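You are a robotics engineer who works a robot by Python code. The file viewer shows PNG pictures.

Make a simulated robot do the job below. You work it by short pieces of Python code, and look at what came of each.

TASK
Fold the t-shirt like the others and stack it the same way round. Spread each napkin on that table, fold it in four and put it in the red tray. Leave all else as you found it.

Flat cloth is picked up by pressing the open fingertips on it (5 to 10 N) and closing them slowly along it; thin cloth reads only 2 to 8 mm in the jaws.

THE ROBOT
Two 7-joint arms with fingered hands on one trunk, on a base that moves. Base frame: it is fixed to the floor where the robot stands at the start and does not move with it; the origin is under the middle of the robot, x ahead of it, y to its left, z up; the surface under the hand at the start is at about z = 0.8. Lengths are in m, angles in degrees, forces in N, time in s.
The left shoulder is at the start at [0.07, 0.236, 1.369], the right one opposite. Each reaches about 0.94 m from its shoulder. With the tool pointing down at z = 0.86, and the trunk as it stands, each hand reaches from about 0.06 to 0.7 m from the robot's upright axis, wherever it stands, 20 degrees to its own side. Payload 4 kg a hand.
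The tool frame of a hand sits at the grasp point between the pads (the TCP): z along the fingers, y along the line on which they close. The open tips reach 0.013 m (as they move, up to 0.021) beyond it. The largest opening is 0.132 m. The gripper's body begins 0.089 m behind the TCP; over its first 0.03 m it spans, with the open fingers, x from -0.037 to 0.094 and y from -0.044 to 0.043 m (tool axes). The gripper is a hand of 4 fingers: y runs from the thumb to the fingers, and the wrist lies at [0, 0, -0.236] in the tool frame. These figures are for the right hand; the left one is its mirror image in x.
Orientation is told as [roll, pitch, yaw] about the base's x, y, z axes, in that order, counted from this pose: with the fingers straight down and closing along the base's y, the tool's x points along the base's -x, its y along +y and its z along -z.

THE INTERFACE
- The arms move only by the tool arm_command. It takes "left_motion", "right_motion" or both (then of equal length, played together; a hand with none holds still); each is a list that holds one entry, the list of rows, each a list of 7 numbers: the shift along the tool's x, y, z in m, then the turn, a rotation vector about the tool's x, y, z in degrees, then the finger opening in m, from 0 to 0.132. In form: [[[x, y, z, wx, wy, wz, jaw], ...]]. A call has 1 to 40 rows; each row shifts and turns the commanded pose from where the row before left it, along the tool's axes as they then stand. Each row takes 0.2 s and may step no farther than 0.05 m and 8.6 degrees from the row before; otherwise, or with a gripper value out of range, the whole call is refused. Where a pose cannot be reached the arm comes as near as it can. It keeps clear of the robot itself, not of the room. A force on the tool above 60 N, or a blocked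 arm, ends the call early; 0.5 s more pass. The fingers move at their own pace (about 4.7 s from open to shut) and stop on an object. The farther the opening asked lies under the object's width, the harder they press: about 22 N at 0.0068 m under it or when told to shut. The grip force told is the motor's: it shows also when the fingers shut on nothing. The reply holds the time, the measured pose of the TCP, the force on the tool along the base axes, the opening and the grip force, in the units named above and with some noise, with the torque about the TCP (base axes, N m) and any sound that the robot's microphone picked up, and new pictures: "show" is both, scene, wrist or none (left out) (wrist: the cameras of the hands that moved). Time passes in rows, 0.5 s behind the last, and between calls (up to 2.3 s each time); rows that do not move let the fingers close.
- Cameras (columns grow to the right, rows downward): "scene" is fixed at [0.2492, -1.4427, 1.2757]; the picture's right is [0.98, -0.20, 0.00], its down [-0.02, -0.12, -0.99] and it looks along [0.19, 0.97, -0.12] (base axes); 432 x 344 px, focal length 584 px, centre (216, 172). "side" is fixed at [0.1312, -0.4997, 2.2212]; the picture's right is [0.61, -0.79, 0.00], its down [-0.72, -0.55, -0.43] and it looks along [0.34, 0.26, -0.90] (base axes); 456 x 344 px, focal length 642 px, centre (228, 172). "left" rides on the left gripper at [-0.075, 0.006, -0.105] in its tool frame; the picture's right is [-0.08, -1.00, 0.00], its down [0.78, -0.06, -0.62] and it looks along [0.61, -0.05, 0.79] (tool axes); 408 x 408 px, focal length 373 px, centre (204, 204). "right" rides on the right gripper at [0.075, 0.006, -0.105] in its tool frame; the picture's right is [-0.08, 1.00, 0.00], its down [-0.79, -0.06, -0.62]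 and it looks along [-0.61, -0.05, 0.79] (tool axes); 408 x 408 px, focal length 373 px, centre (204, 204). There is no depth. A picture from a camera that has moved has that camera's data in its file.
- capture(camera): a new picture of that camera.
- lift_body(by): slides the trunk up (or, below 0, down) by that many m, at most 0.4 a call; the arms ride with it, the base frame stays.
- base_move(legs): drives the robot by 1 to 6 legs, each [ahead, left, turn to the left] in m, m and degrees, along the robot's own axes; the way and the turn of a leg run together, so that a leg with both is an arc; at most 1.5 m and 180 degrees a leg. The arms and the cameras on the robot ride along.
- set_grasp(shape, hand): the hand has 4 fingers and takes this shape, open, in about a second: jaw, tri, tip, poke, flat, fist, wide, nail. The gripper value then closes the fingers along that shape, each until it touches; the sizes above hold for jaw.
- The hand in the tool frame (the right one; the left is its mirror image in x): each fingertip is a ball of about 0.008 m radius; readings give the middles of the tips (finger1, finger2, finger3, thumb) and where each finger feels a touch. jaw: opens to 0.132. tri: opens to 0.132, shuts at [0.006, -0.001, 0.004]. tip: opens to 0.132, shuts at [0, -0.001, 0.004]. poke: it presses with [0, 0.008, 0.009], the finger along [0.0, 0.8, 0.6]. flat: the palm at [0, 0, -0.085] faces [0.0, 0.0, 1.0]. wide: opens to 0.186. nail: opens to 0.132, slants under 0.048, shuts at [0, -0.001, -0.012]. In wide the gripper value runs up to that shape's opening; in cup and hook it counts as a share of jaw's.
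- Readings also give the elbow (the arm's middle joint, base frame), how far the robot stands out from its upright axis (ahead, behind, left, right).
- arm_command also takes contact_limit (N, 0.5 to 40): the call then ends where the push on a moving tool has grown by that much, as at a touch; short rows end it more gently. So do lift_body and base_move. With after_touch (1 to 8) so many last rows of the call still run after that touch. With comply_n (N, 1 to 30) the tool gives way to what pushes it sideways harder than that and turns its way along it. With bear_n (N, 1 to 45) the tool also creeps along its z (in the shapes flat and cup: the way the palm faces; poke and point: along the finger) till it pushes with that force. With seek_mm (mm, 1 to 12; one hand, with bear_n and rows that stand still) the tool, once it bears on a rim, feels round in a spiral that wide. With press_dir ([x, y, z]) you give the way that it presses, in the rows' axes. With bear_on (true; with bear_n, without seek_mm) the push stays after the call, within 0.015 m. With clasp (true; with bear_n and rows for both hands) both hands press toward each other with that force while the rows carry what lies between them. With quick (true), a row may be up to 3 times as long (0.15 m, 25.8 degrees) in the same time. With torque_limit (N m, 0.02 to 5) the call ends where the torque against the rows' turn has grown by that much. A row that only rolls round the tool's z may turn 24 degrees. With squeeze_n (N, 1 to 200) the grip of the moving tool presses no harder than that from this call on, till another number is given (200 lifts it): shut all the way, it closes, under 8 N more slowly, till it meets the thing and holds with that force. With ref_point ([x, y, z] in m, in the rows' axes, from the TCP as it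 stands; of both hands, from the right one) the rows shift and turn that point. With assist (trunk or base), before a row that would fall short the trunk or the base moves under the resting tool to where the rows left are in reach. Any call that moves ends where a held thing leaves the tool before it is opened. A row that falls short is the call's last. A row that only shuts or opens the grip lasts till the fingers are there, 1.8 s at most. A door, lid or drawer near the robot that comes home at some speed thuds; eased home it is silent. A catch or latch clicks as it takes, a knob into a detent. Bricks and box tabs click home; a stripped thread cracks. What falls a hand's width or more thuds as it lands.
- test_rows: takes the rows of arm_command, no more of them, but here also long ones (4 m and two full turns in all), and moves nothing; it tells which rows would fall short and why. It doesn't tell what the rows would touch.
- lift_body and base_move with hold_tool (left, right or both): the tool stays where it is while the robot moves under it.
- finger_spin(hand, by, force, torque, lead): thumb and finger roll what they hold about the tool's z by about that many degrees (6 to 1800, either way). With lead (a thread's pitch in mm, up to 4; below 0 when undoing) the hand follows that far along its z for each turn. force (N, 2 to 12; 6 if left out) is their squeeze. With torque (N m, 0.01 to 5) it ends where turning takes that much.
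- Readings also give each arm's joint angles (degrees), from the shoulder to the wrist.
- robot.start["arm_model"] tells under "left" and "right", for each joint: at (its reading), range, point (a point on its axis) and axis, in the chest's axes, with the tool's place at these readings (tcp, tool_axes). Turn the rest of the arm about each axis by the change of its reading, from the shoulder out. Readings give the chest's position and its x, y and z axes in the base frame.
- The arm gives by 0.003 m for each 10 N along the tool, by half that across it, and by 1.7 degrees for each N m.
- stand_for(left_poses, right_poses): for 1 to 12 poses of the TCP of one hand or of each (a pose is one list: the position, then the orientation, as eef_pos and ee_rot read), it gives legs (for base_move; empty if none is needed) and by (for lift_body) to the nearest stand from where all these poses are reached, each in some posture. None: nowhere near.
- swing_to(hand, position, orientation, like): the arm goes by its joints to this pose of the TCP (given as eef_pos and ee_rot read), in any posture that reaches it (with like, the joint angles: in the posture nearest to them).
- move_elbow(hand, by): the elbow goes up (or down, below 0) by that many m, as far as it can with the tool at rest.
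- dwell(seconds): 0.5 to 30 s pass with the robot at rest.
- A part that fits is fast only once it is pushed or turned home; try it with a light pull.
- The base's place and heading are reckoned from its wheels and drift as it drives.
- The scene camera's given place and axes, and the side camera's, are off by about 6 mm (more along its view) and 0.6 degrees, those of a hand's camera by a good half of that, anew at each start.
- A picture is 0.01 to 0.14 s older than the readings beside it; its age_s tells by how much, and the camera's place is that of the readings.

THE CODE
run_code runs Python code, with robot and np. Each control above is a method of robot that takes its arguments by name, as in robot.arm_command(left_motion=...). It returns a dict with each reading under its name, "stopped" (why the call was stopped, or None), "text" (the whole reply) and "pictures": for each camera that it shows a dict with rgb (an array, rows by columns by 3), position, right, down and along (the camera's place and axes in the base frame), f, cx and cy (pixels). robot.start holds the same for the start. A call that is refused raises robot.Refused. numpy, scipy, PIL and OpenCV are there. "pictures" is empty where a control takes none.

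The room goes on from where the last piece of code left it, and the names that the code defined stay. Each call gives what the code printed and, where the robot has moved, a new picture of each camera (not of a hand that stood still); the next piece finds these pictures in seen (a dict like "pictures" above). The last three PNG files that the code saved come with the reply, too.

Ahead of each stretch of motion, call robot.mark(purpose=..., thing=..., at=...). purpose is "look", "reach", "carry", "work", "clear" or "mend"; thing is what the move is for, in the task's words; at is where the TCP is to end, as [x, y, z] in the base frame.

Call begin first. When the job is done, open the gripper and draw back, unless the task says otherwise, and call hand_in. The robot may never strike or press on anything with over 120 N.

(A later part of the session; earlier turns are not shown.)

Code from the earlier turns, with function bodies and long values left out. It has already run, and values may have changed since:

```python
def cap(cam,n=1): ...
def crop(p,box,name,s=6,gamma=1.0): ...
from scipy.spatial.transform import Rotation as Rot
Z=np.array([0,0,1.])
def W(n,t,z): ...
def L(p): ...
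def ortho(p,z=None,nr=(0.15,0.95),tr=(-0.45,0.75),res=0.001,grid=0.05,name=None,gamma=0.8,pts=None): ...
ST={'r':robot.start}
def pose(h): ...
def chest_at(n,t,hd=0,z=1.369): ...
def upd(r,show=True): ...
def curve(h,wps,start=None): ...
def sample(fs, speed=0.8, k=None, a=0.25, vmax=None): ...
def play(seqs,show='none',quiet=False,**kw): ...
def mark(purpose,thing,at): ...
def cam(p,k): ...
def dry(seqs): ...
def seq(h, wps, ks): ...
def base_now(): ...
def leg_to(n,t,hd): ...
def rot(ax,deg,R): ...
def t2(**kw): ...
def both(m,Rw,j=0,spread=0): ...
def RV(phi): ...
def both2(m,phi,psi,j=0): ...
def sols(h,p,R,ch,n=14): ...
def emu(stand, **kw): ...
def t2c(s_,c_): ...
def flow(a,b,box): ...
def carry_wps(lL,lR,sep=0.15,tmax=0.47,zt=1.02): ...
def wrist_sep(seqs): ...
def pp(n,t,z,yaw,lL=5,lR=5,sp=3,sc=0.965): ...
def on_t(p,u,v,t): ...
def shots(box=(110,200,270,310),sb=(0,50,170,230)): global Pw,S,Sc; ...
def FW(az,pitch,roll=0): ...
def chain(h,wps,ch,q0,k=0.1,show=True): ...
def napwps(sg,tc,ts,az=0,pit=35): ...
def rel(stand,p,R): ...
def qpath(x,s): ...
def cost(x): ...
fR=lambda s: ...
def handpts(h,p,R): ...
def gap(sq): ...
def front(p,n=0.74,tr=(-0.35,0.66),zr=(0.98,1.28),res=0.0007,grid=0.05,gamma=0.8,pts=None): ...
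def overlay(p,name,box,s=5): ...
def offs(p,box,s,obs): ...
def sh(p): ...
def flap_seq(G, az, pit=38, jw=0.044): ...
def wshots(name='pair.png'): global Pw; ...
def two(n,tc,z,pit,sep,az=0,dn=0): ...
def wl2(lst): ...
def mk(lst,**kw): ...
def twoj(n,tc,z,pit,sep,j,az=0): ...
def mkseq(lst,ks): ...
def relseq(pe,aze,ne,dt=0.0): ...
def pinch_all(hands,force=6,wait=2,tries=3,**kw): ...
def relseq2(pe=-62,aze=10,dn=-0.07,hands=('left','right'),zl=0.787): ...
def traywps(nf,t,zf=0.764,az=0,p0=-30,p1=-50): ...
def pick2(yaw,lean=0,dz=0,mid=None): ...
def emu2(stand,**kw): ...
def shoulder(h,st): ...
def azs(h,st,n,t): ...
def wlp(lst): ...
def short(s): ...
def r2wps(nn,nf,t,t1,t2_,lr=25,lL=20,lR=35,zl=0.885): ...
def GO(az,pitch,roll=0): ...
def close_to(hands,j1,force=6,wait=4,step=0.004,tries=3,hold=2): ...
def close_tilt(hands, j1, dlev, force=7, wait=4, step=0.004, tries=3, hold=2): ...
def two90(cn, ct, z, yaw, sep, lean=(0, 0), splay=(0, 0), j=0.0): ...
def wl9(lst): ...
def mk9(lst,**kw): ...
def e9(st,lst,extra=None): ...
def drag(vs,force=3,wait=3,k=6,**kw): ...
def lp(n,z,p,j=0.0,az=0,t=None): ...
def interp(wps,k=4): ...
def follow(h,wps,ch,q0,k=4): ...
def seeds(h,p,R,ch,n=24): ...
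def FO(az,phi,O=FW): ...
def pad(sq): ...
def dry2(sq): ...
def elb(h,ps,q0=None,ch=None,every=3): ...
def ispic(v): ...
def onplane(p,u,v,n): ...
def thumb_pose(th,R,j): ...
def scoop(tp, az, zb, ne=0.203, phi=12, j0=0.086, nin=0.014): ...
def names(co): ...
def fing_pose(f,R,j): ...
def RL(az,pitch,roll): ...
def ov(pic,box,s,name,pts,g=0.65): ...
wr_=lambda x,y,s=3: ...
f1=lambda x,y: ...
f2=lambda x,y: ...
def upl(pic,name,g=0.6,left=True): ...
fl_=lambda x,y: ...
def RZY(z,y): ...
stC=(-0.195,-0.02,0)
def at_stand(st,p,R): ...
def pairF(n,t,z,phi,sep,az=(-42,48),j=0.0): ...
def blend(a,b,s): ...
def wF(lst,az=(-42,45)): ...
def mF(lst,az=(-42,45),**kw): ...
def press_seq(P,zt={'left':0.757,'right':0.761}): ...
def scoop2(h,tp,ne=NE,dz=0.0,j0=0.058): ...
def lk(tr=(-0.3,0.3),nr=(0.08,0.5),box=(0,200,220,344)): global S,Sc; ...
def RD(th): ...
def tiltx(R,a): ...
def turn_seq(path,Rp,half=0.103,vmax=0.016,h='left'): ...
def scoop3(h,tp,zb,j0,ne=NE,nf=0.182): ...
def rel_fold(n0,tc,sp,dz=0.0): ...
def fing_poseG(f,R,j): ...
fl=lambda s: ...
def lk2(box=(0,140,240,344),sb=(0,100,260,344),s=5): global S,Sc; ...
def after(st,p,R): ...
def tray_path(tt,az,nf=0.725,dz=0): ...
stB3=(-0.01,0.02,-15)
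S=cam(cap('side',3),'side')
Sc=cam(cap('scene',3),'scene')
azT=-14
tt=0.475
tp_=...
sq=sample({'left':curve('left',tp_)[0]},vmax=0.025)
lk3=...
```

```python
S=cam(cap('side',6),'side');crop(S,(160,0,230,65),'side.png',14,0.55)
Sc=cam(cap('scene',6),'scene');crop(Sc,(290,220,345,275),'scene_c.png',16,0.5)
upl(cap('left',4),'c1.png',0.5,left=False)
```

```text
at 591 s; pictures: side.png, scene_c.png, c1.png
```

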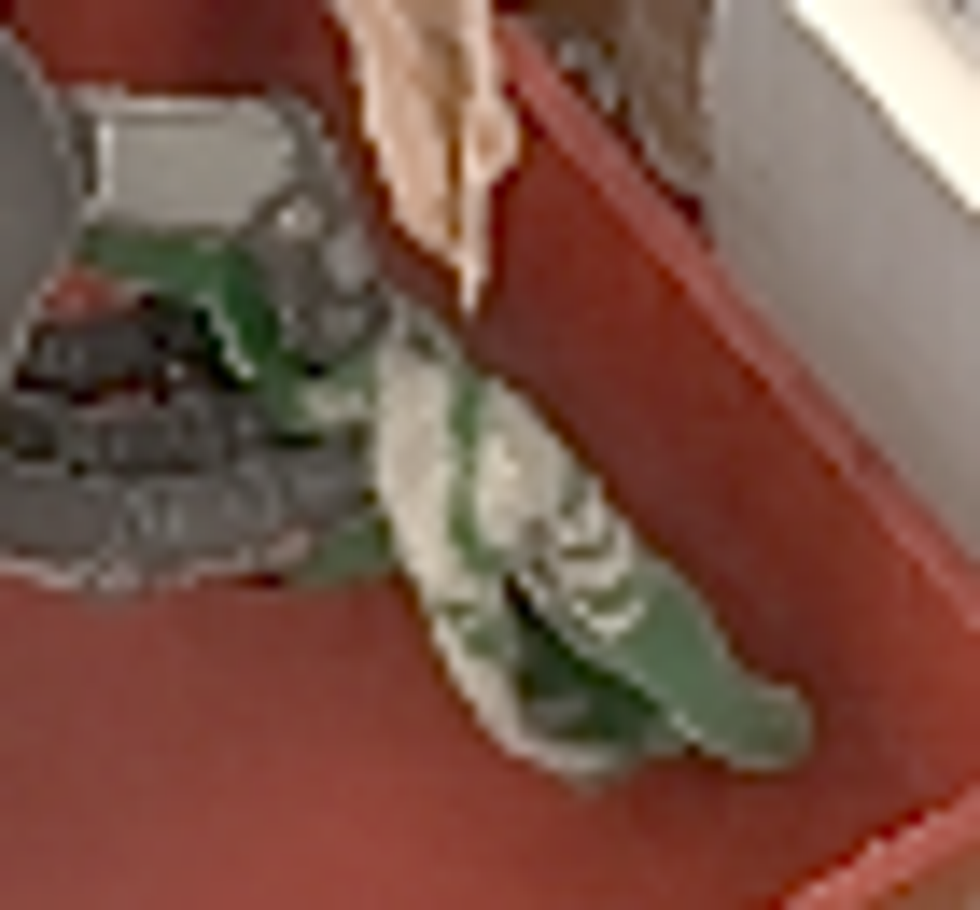

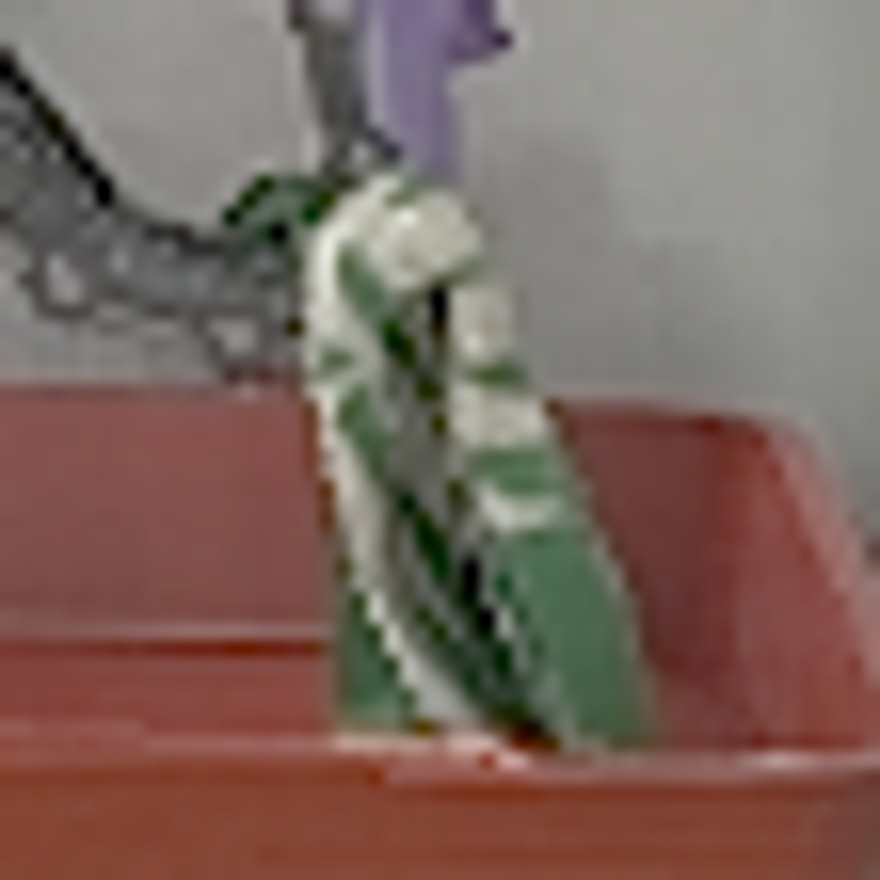

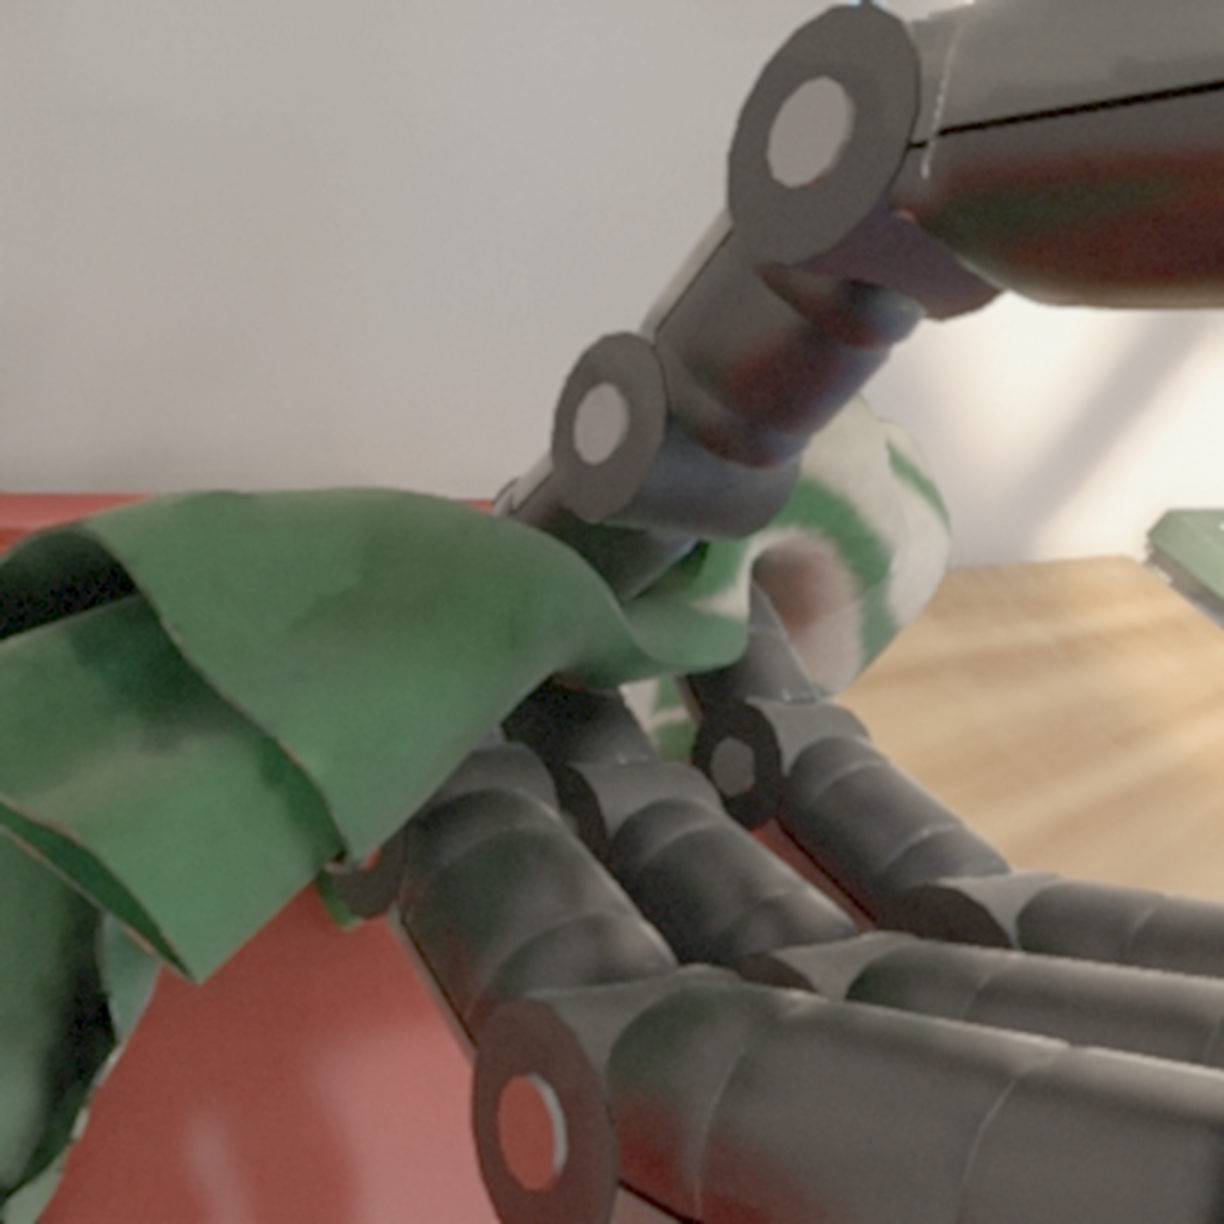

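```python
tp_=[(W(0.75,tt+0.002,0.858),GO(azT,-42),0),(W(0.722,tt+0.003,0.832),GO(azT,-43),0),(W(0.706,tt+0.004,0.799),GO(azT,-46),0)]
sq=sample({'left':curve('left',tp_)[0]},vmax=0.014)
elb('left',sq['left'],every=5)
if dry(sq):
    mark('carry','green napkin into the red tray',tp_[-1][0])
    r=play(sq,contact_limit=6)
    lk3();print(r['left_elbow'],L(r['left_elbow']))
```

```text
0 [ 43  73 -68  65 -16   5 -98] 0.0 elb [0.3  0.52 1.21]
5 [ 34  77 -69  73  -7   3 -94] 0.0 elb [0.28 0.53 1.22]
10 [ 31  75 -70  71  -6   3 -95] 0.0 elb [0.28 0.53 1.21]
11 every row is in reach
left 
left ntz [0.7056 0.4793 0.799 ] rpy [-44.0, 0.1, 58.9] F [0.4, -0.8, -1.2] w 0.0 gf 3.2 q [31, 76, -70, 71, -6, 4, -94]
right ntz [ 0.4882 -0.301   0.9969] rpy [99.9, 0.2, -117.0] F [-1.5, -3.3, -1.4] w 0.0436 gf 0.0 q [33, 44, -99, 109, 83, -15, 30]
clock 595.6 base [-0.0046, 0.0198, -32.6] chest z 1.3009
[0.418, 0.4228, 1.2091] [0.2743 0.5275 1.2091]
at 596 s; pictures: scene, left, side, side.png, scene_c.png, pair.png
```

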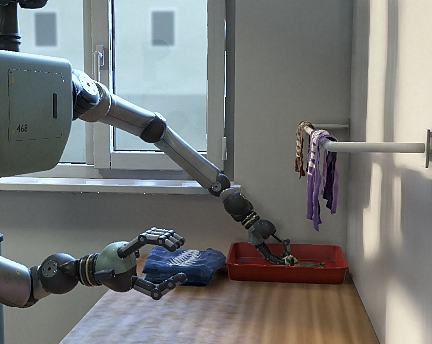

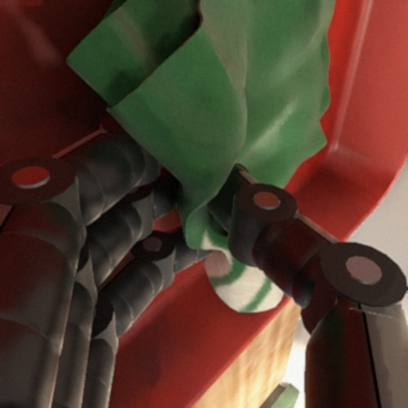

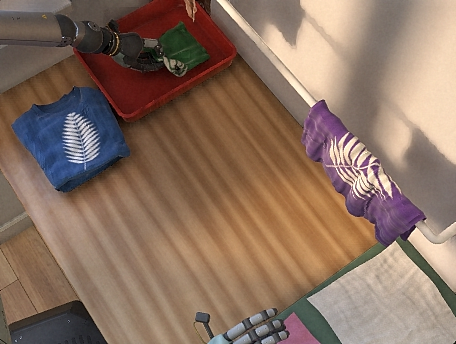

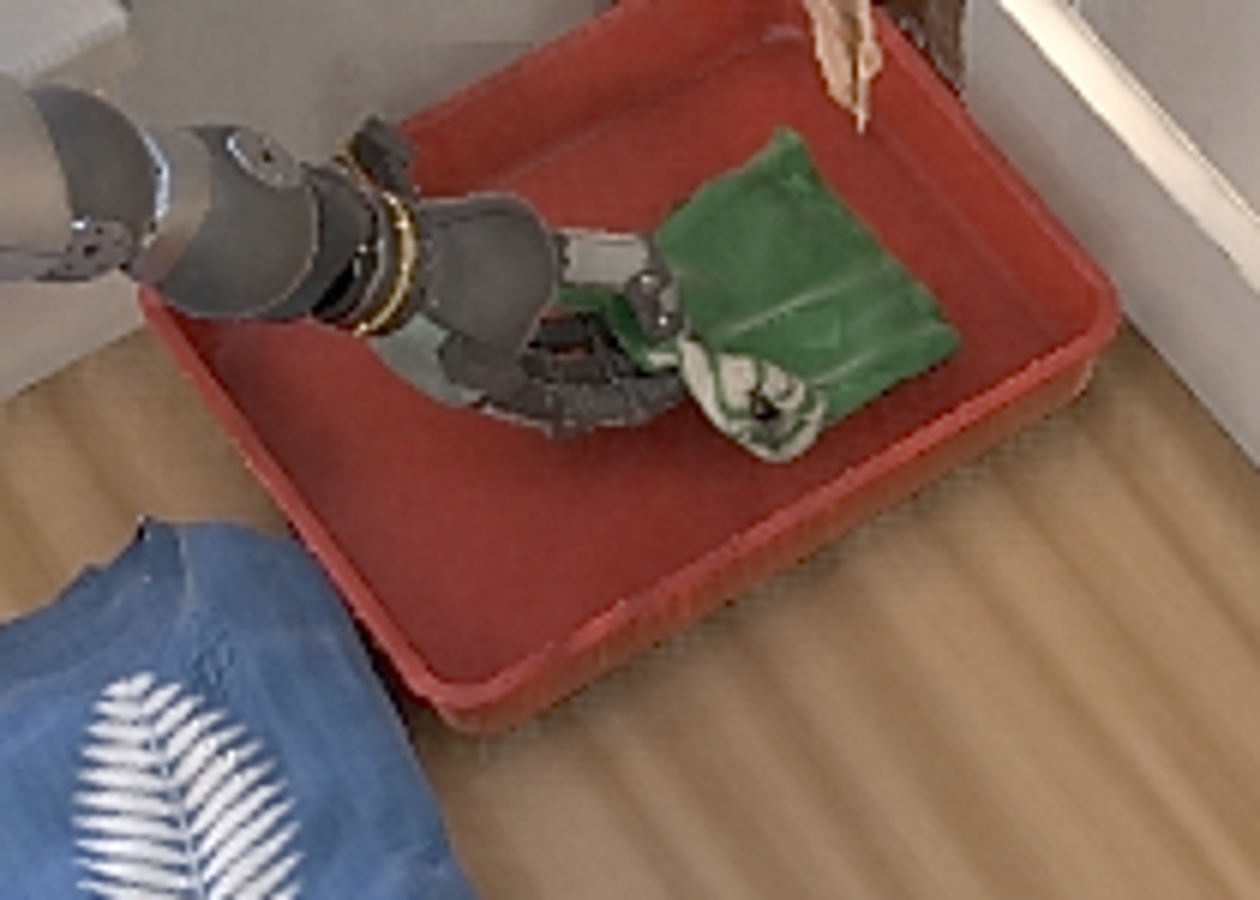

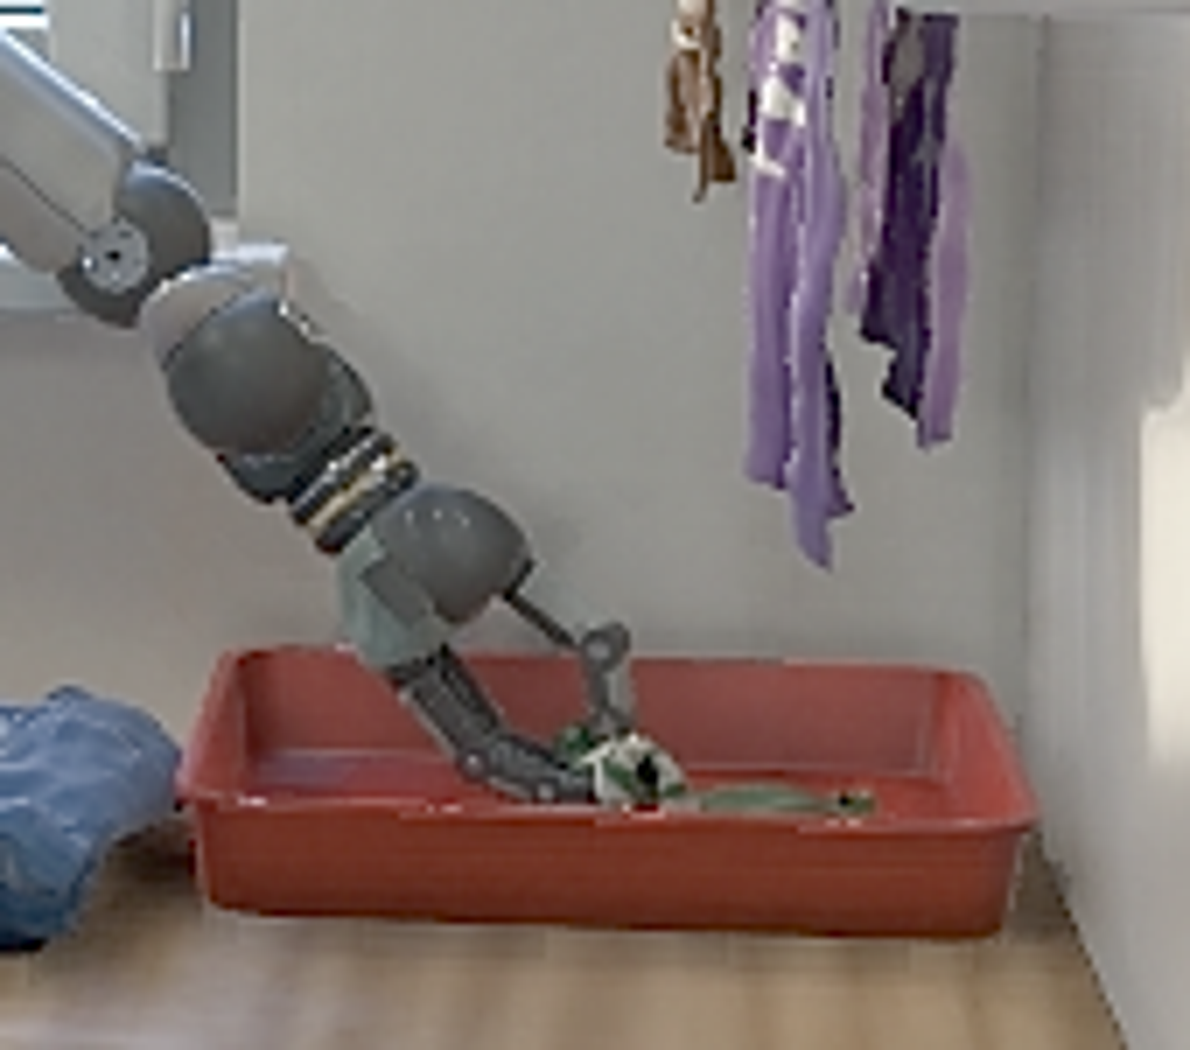

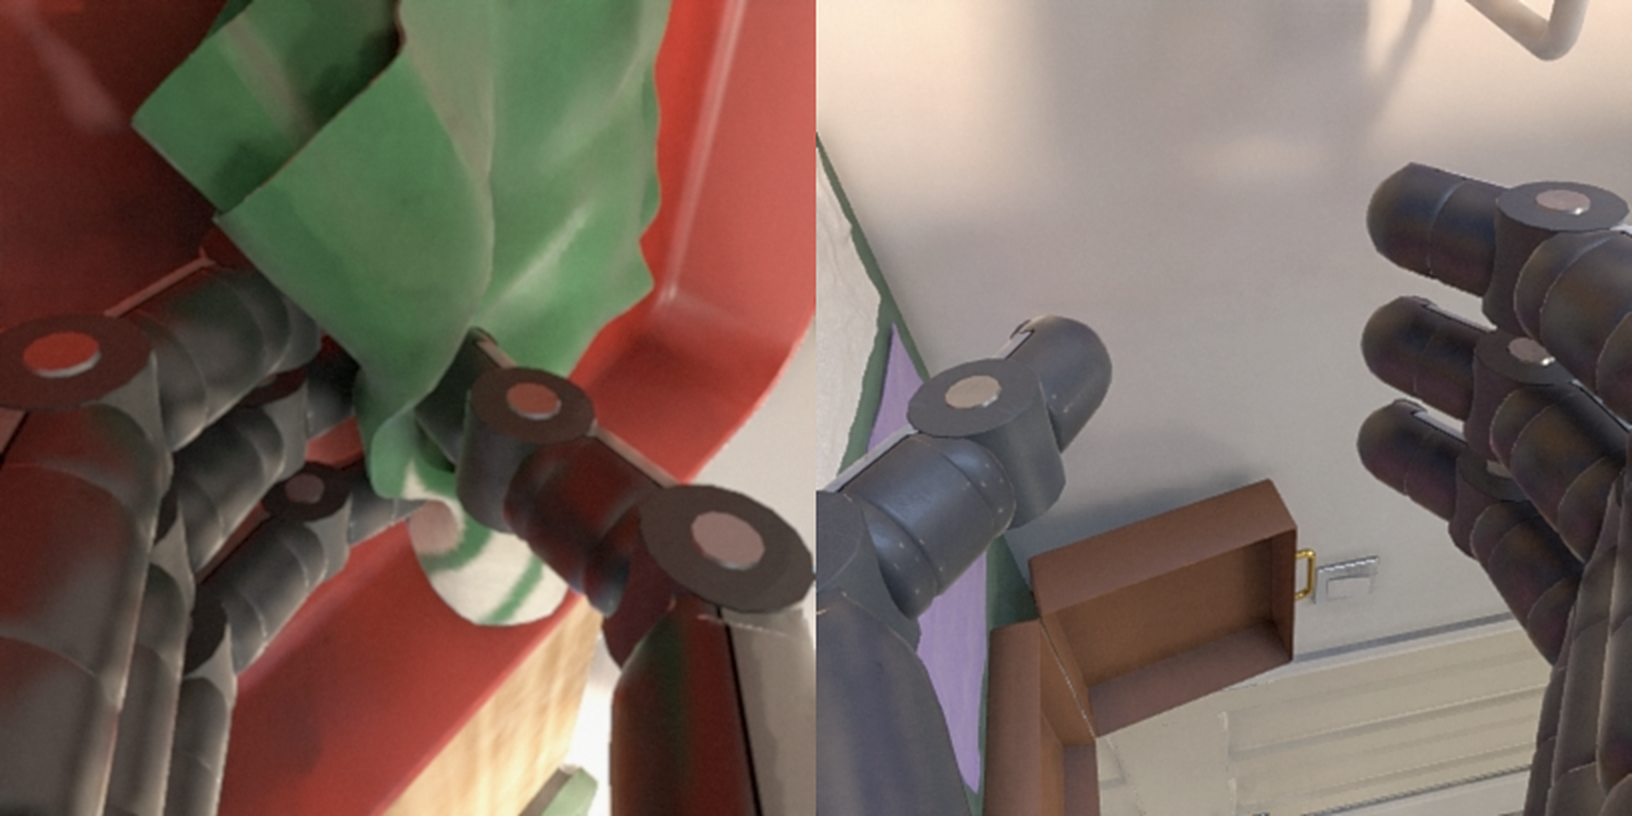

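```python
def rel_tray(n0,t0,z0,az):
    w=[(W(n0-0.002,t0,z0),GO(az,-47),0.006),(W(n0-0.008,t0,z0+0.001),GO(az,-48),0.024),(W(n0-0.046,t0-0.002,z0+0.002),GO(az,-52),0.032),(W(n0-0.058,t0-0.01,z0+0.04),GO(az,-50),0.036),(W(n0-0.06,t0-0.06,z0+0.10),GO(az+4,-42),0.044)]
    return {'left':seq('left',w,[2,4,4,2,3])}
sq=rel_tray(0.7056,0.478,0.795,azT)
elb('left',sq['left'],every=4)
if dry(sq):
    mark('clear','green napkin: let go in the red tray',sq['left'][-1][0])
    r=play(sq)
    lk3();ortho(sh(S),z=0.77,tr=(0.3,0.68),nr=(0.5,0.92),res=0.0004,gamma=0.6,name='o_side.png')
```

```text
0 [ 31  75 -70  71  -7   3 -95] 0.0 elb [0.28 0.53 1.21]
4 [ 31  76 -70  72  -8   3 -95] 0.0 elb [0.28 0.53 1.21]
8 [ 30  80 -70  78 -10   0 -93] 0.0 elb [0.26 0.54 1.23]
12 [ 27  89 -69  95  -5  -8 -88] 0.0 elb [0.24 0.56 1.27]
14 [ 27  93 -69 105   0 -16 -86] 0.0 elb [0.23 0.56 1.29]
15 every row is in reach
left 
left ntz [0.6456 0.4183 0.8951] rpy [-47.8, 0.1, 62.7] F [0.1, -0.8, -1.6] w 0.0432 gf 0.1 q [28, 93, -70, 105, 0, -16, -85]
right ntz [ 0.4885 -0.3007  0.9969] rpy [99.9, 0.1, -117.0] F [-1.7, -3.3, -1.5] w 0.0436 gf 0.1 q [33, 44, -99, 109, 83, -15, 30]
clock 599.2 base [-0.0046, 0.0198, -32.6] chest z 1.3009
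at 599 s; pictures: scene, left, side, scene_c.png, pair.png, o_side.png
```

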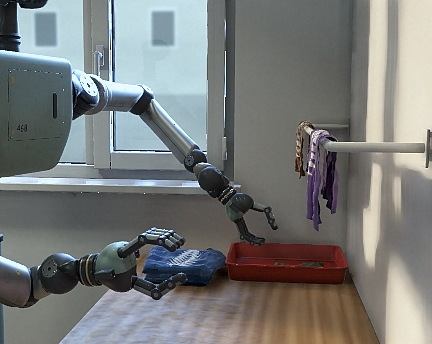

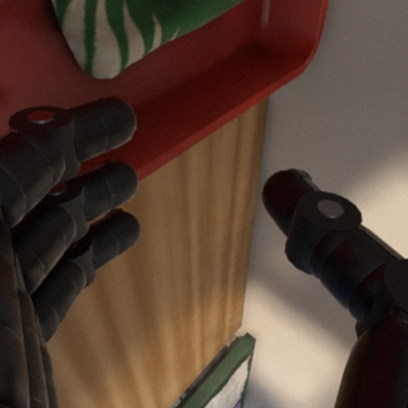

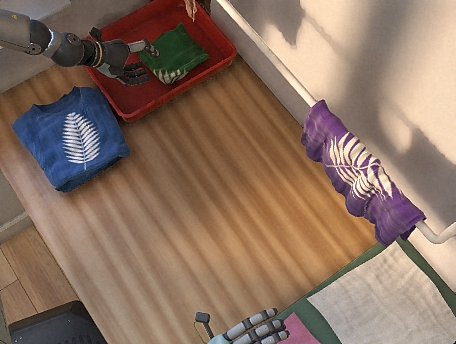

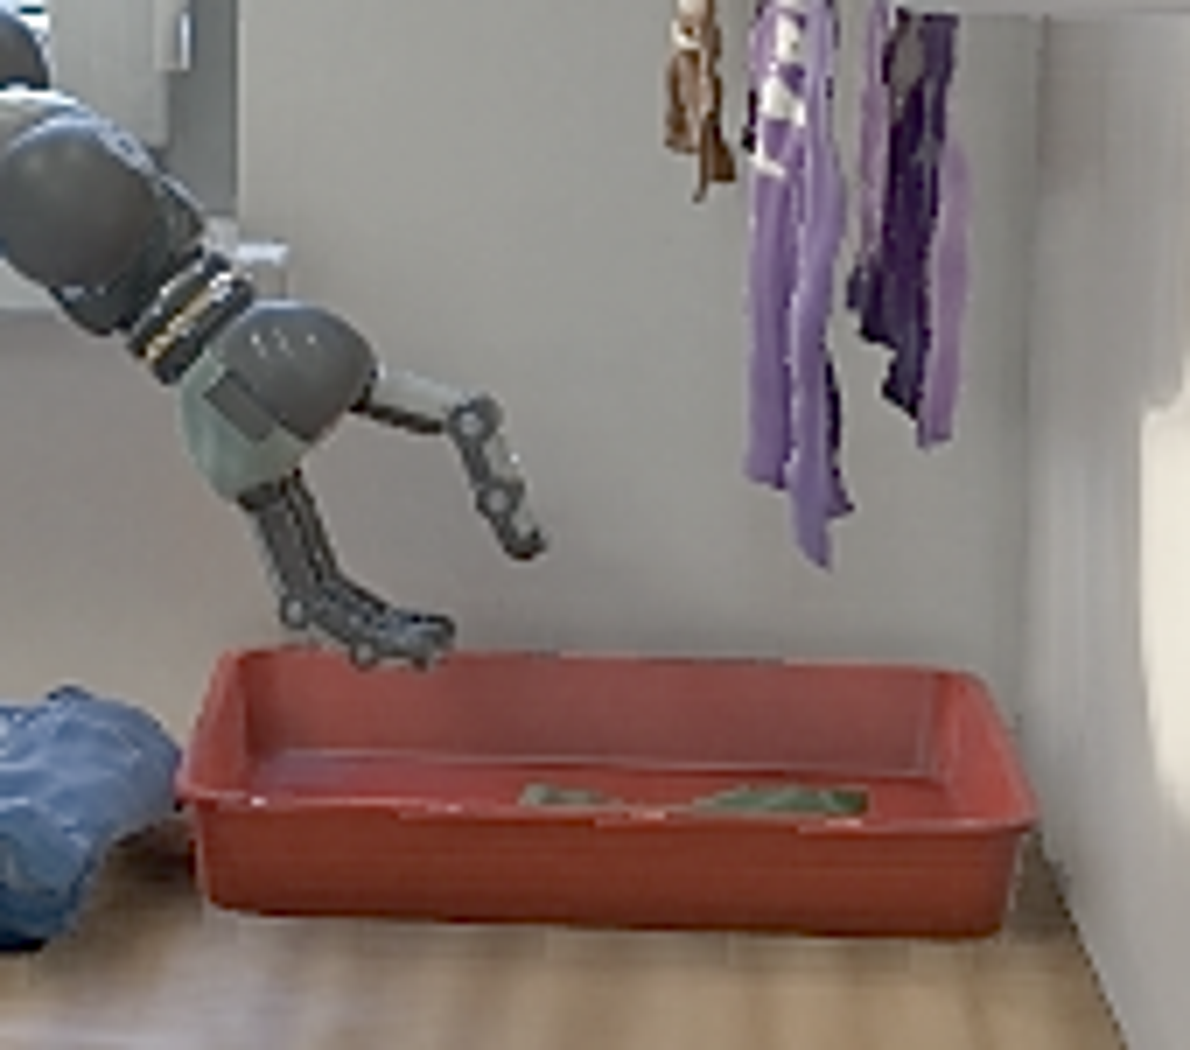

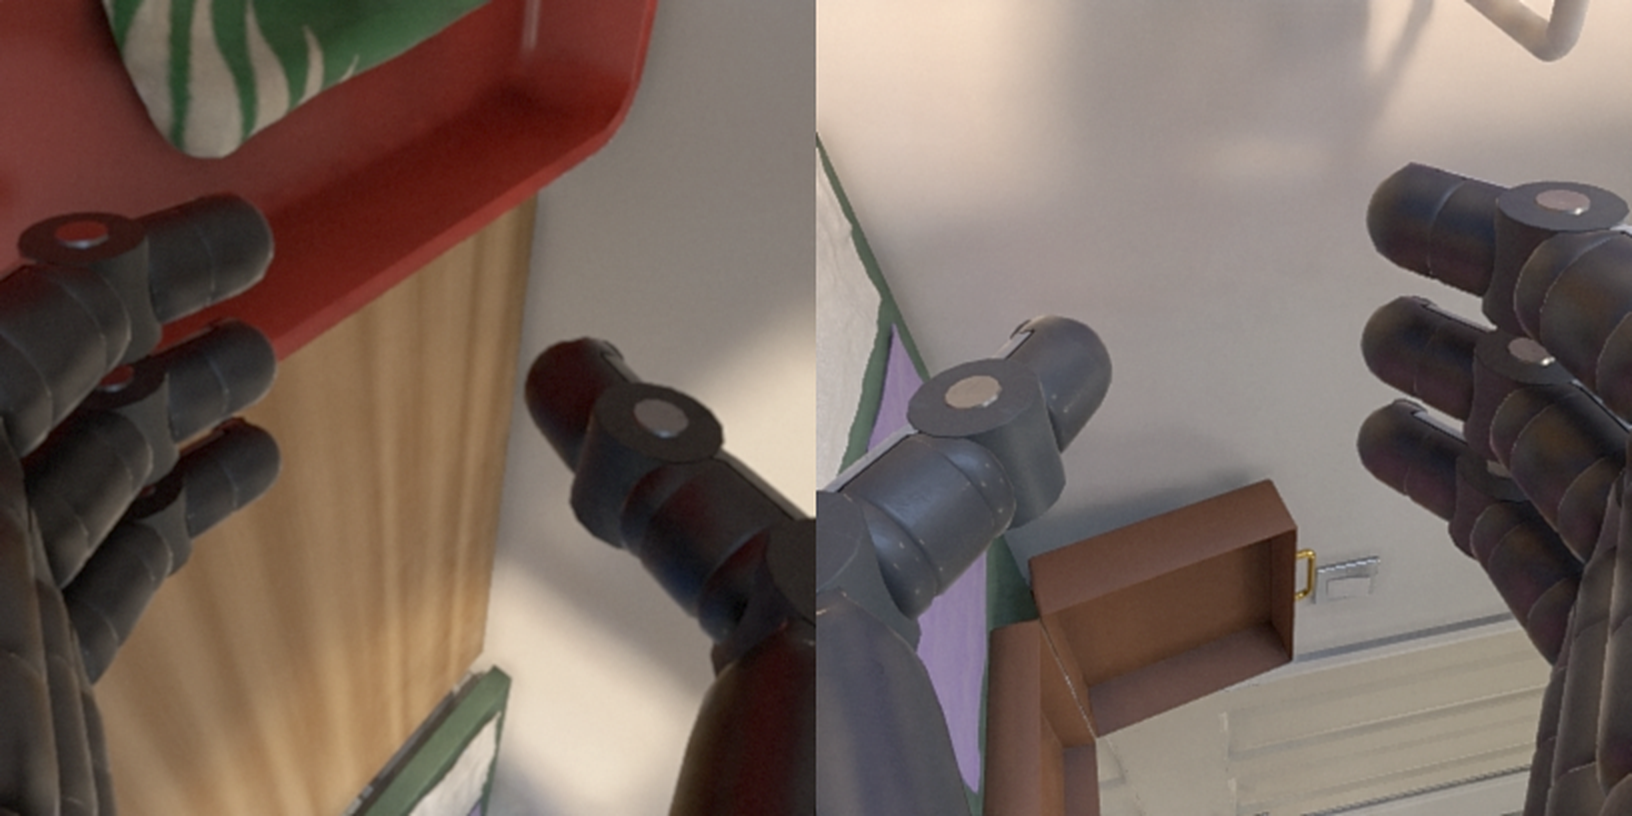

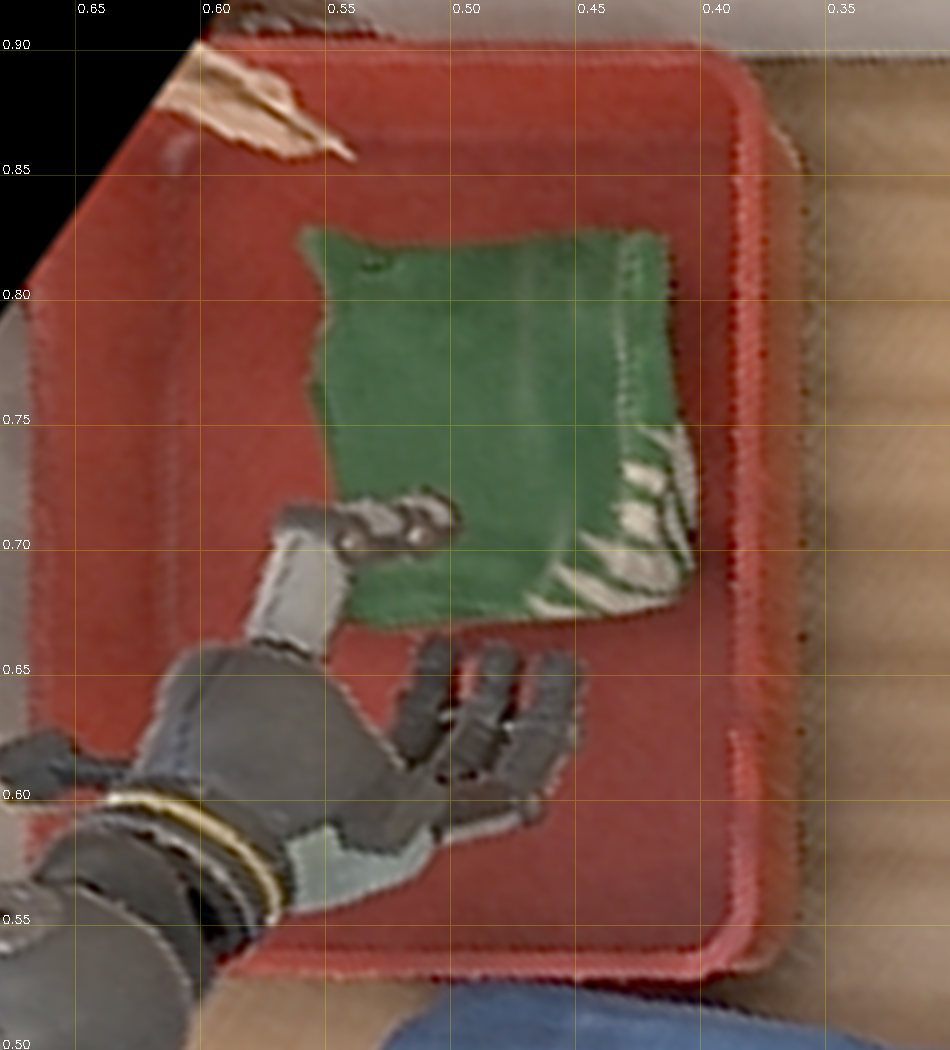

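```python
Rl0=pose('left')[1]
for azl,azr in [(-20,-10),(-25,0),(-30,10),(-35,20),(-42,30)]:
    Ra,Rb=FO(azl,-40),FO(azr,-40)
    ll=[(W(0.62,0.27,0.95),RL(-12,-20,135),0.044),(W(0.62,0.07,1.0),RL(-20,15,60),0.044),(W(0.68,-0.05,1.05),Ra,0.044),(W(0.74,-0.075,1.085),Ra,0.044)]
    rr=[(W(0.55,-0.3,1.01),FW(-8,20),0.044),(W(0.6,-0.3,1.02),FW(-5,25),0.044),(W(0.68,-0.293,1.045),Rb,0.044),(W(0.74,-0.293,1.078),Rb,0.044)]
    print(azl,azr,'rail:',short(t2(left=ll,right=rr))[:330])
    w=wF([(0.52,0,1.088,-30,0.24),(0.52,0,1.088,0,0.24),(0.52,0,1.088,36,0.24),(0.555,0,1.04,36,0.24),(0.37,0,0.895,42,0.24),(0.242,0,0.793,48,0.24),(0.18,0,0.788,52,0.24),(0.155,0,0.787,26,0.24)],(azl,azr))
    st=lambda h,x:(W(stC[0],stC[1],0)+rot(Z,stC[2]-base_now()[2],np.eye(3))@(x[0]-W(*base_now()[:2],0)),rot(Z,stC[2]-base_now()[2],x[1]),x[2])
    print('   spread:',short(emu2(stC,left=[st('left',x) for x in ll[:3]]+w['left'],right=[st('right',x) for x in rr[:3]]+w['right']))[:330])
```

```text
-20 -10 rail: every row is in reach
   spread: every row is in reach
-25 0 rail: every row is in reach
   spread: every row is in reach
-30 10 rail: every row is in reach
   spread: every row is in reach
-35 20 rail: every row is in reach
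   spread: every row is in reach
-42 30 rail: every row is in reach
   spread: every row is in reach
at 599 s; pictures: scene, side
```

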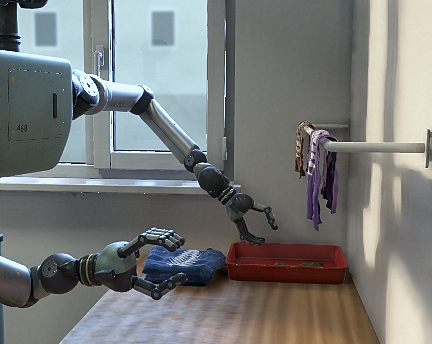

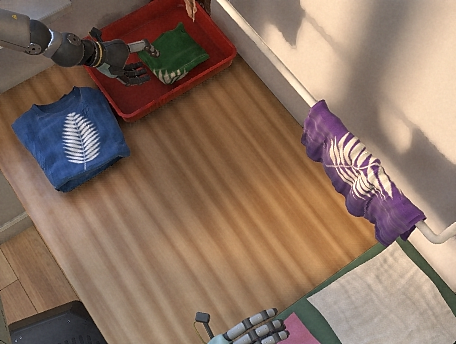

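```python
AZP=(-30,15);Ra,Rb=FO(AZP[0],-40),FO(AZP[1],-40)
ll=[(W(0.63,0.27,0.945),RL(-12,-20,135),0.044),(W(0.63,0.07,1.0),RL(-20,15,60),0.044),(W(0.675,-0.066,1.058),Ra,0.044)]
rr=[(W(0.58,-0.30,1.02),FW(0,26),0.044),(W(0.675,-0.296,1.05),Rb,0.044)]
fl,_=curve('left',ll);fr0,_=curve('right',rr);fr=lambda s:fr0(min(1,max(0,(s-0.45)/0.55)))
sq=sample({'left':fl,'right':fr})
print(gap(sq));elb('left',sq['left'],every=5);elb('right',sq['right'],every=8)
if dry(sq):
    mark('reach','purple napkin: lower corners on the rail',ll[-1][0])
    r=play(sq)
    S=cam(cap('side',3),'side');Sc=cam(cap('scene',3),'scene');wshots()
    overlay(S,'side.png',(240,90,440,290),6);overlay(Sc,'scene_c.png',(240,110,370,280),7)
```

```text
0.131
0 [ 28  93 -70 105   0 -16 -85] 0.0 elb [0.23 0.56 1.29]
5 [ 24  91 -72 113  17 -23 -73] 0.0 elb [0.23 0.56 1.28]
10 [ 19  78 -73 118  43 -29 -64] 0.0 elb [0.25 0.54 1.21]
15 [ 15  64 -70 114  55 -15 -47] 0.0 elb [0.25 0.51 1.13]
20 [ 12  42 -63 102  60  -1 -29] 0.0 elb [0.25 0.42 1.03]
25 [ 18  31 -57  89  48  17   2] 0.0 elb [0.27 0.35 1.01]
30 [ 22  22 -53  78  44  28  16] 0.0 elb [0.29 0.29 1.  ]
0 [ 29  44 -93 108  79 -14  30] 0.0 elb [ 0.07 -0.47  1.07]
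8 [ 13  43 -71 110  66  -7  26] 0.0 elb [ 0.01 -0.45  1.04]
16 [ 11  38 -60 102  56   3  31] 0.0 elb [ 0.02 -0.43  1.02]
24 [ 26  24 -54  68  46  34  45] 0.0 elb [ 0.12 -0.38  1.01]
30 [ 34  15 -49  47  41  52  48] 0.0 elb [ 0.18 -0.34  1.03]
31 every row is in reach
left 
left ntz [ 0.6736 -0.0671  1.0578] rpy [126.3, 19.1, -131.0] F [1.4, -1.9, -2.7] w 0.0432 gf 0.1 q [28, 25, -66, 76, 56, 23, 23]
right ntz [ 0.6751 -0.2972  1.0497] rpy [129.2, -9.4, -95.5] F [-2.5, -2.9, -3.1] w 0.0436 gf 0.0 q [40, 12, -66, 34, 66, 45, 70]
clock 606.4 base [-0.0046, 0.0198, -32.6] chest z 1.303
at 606 s; pictures: scene, right, left, side, pair.png, side.png, scene_c.png
```

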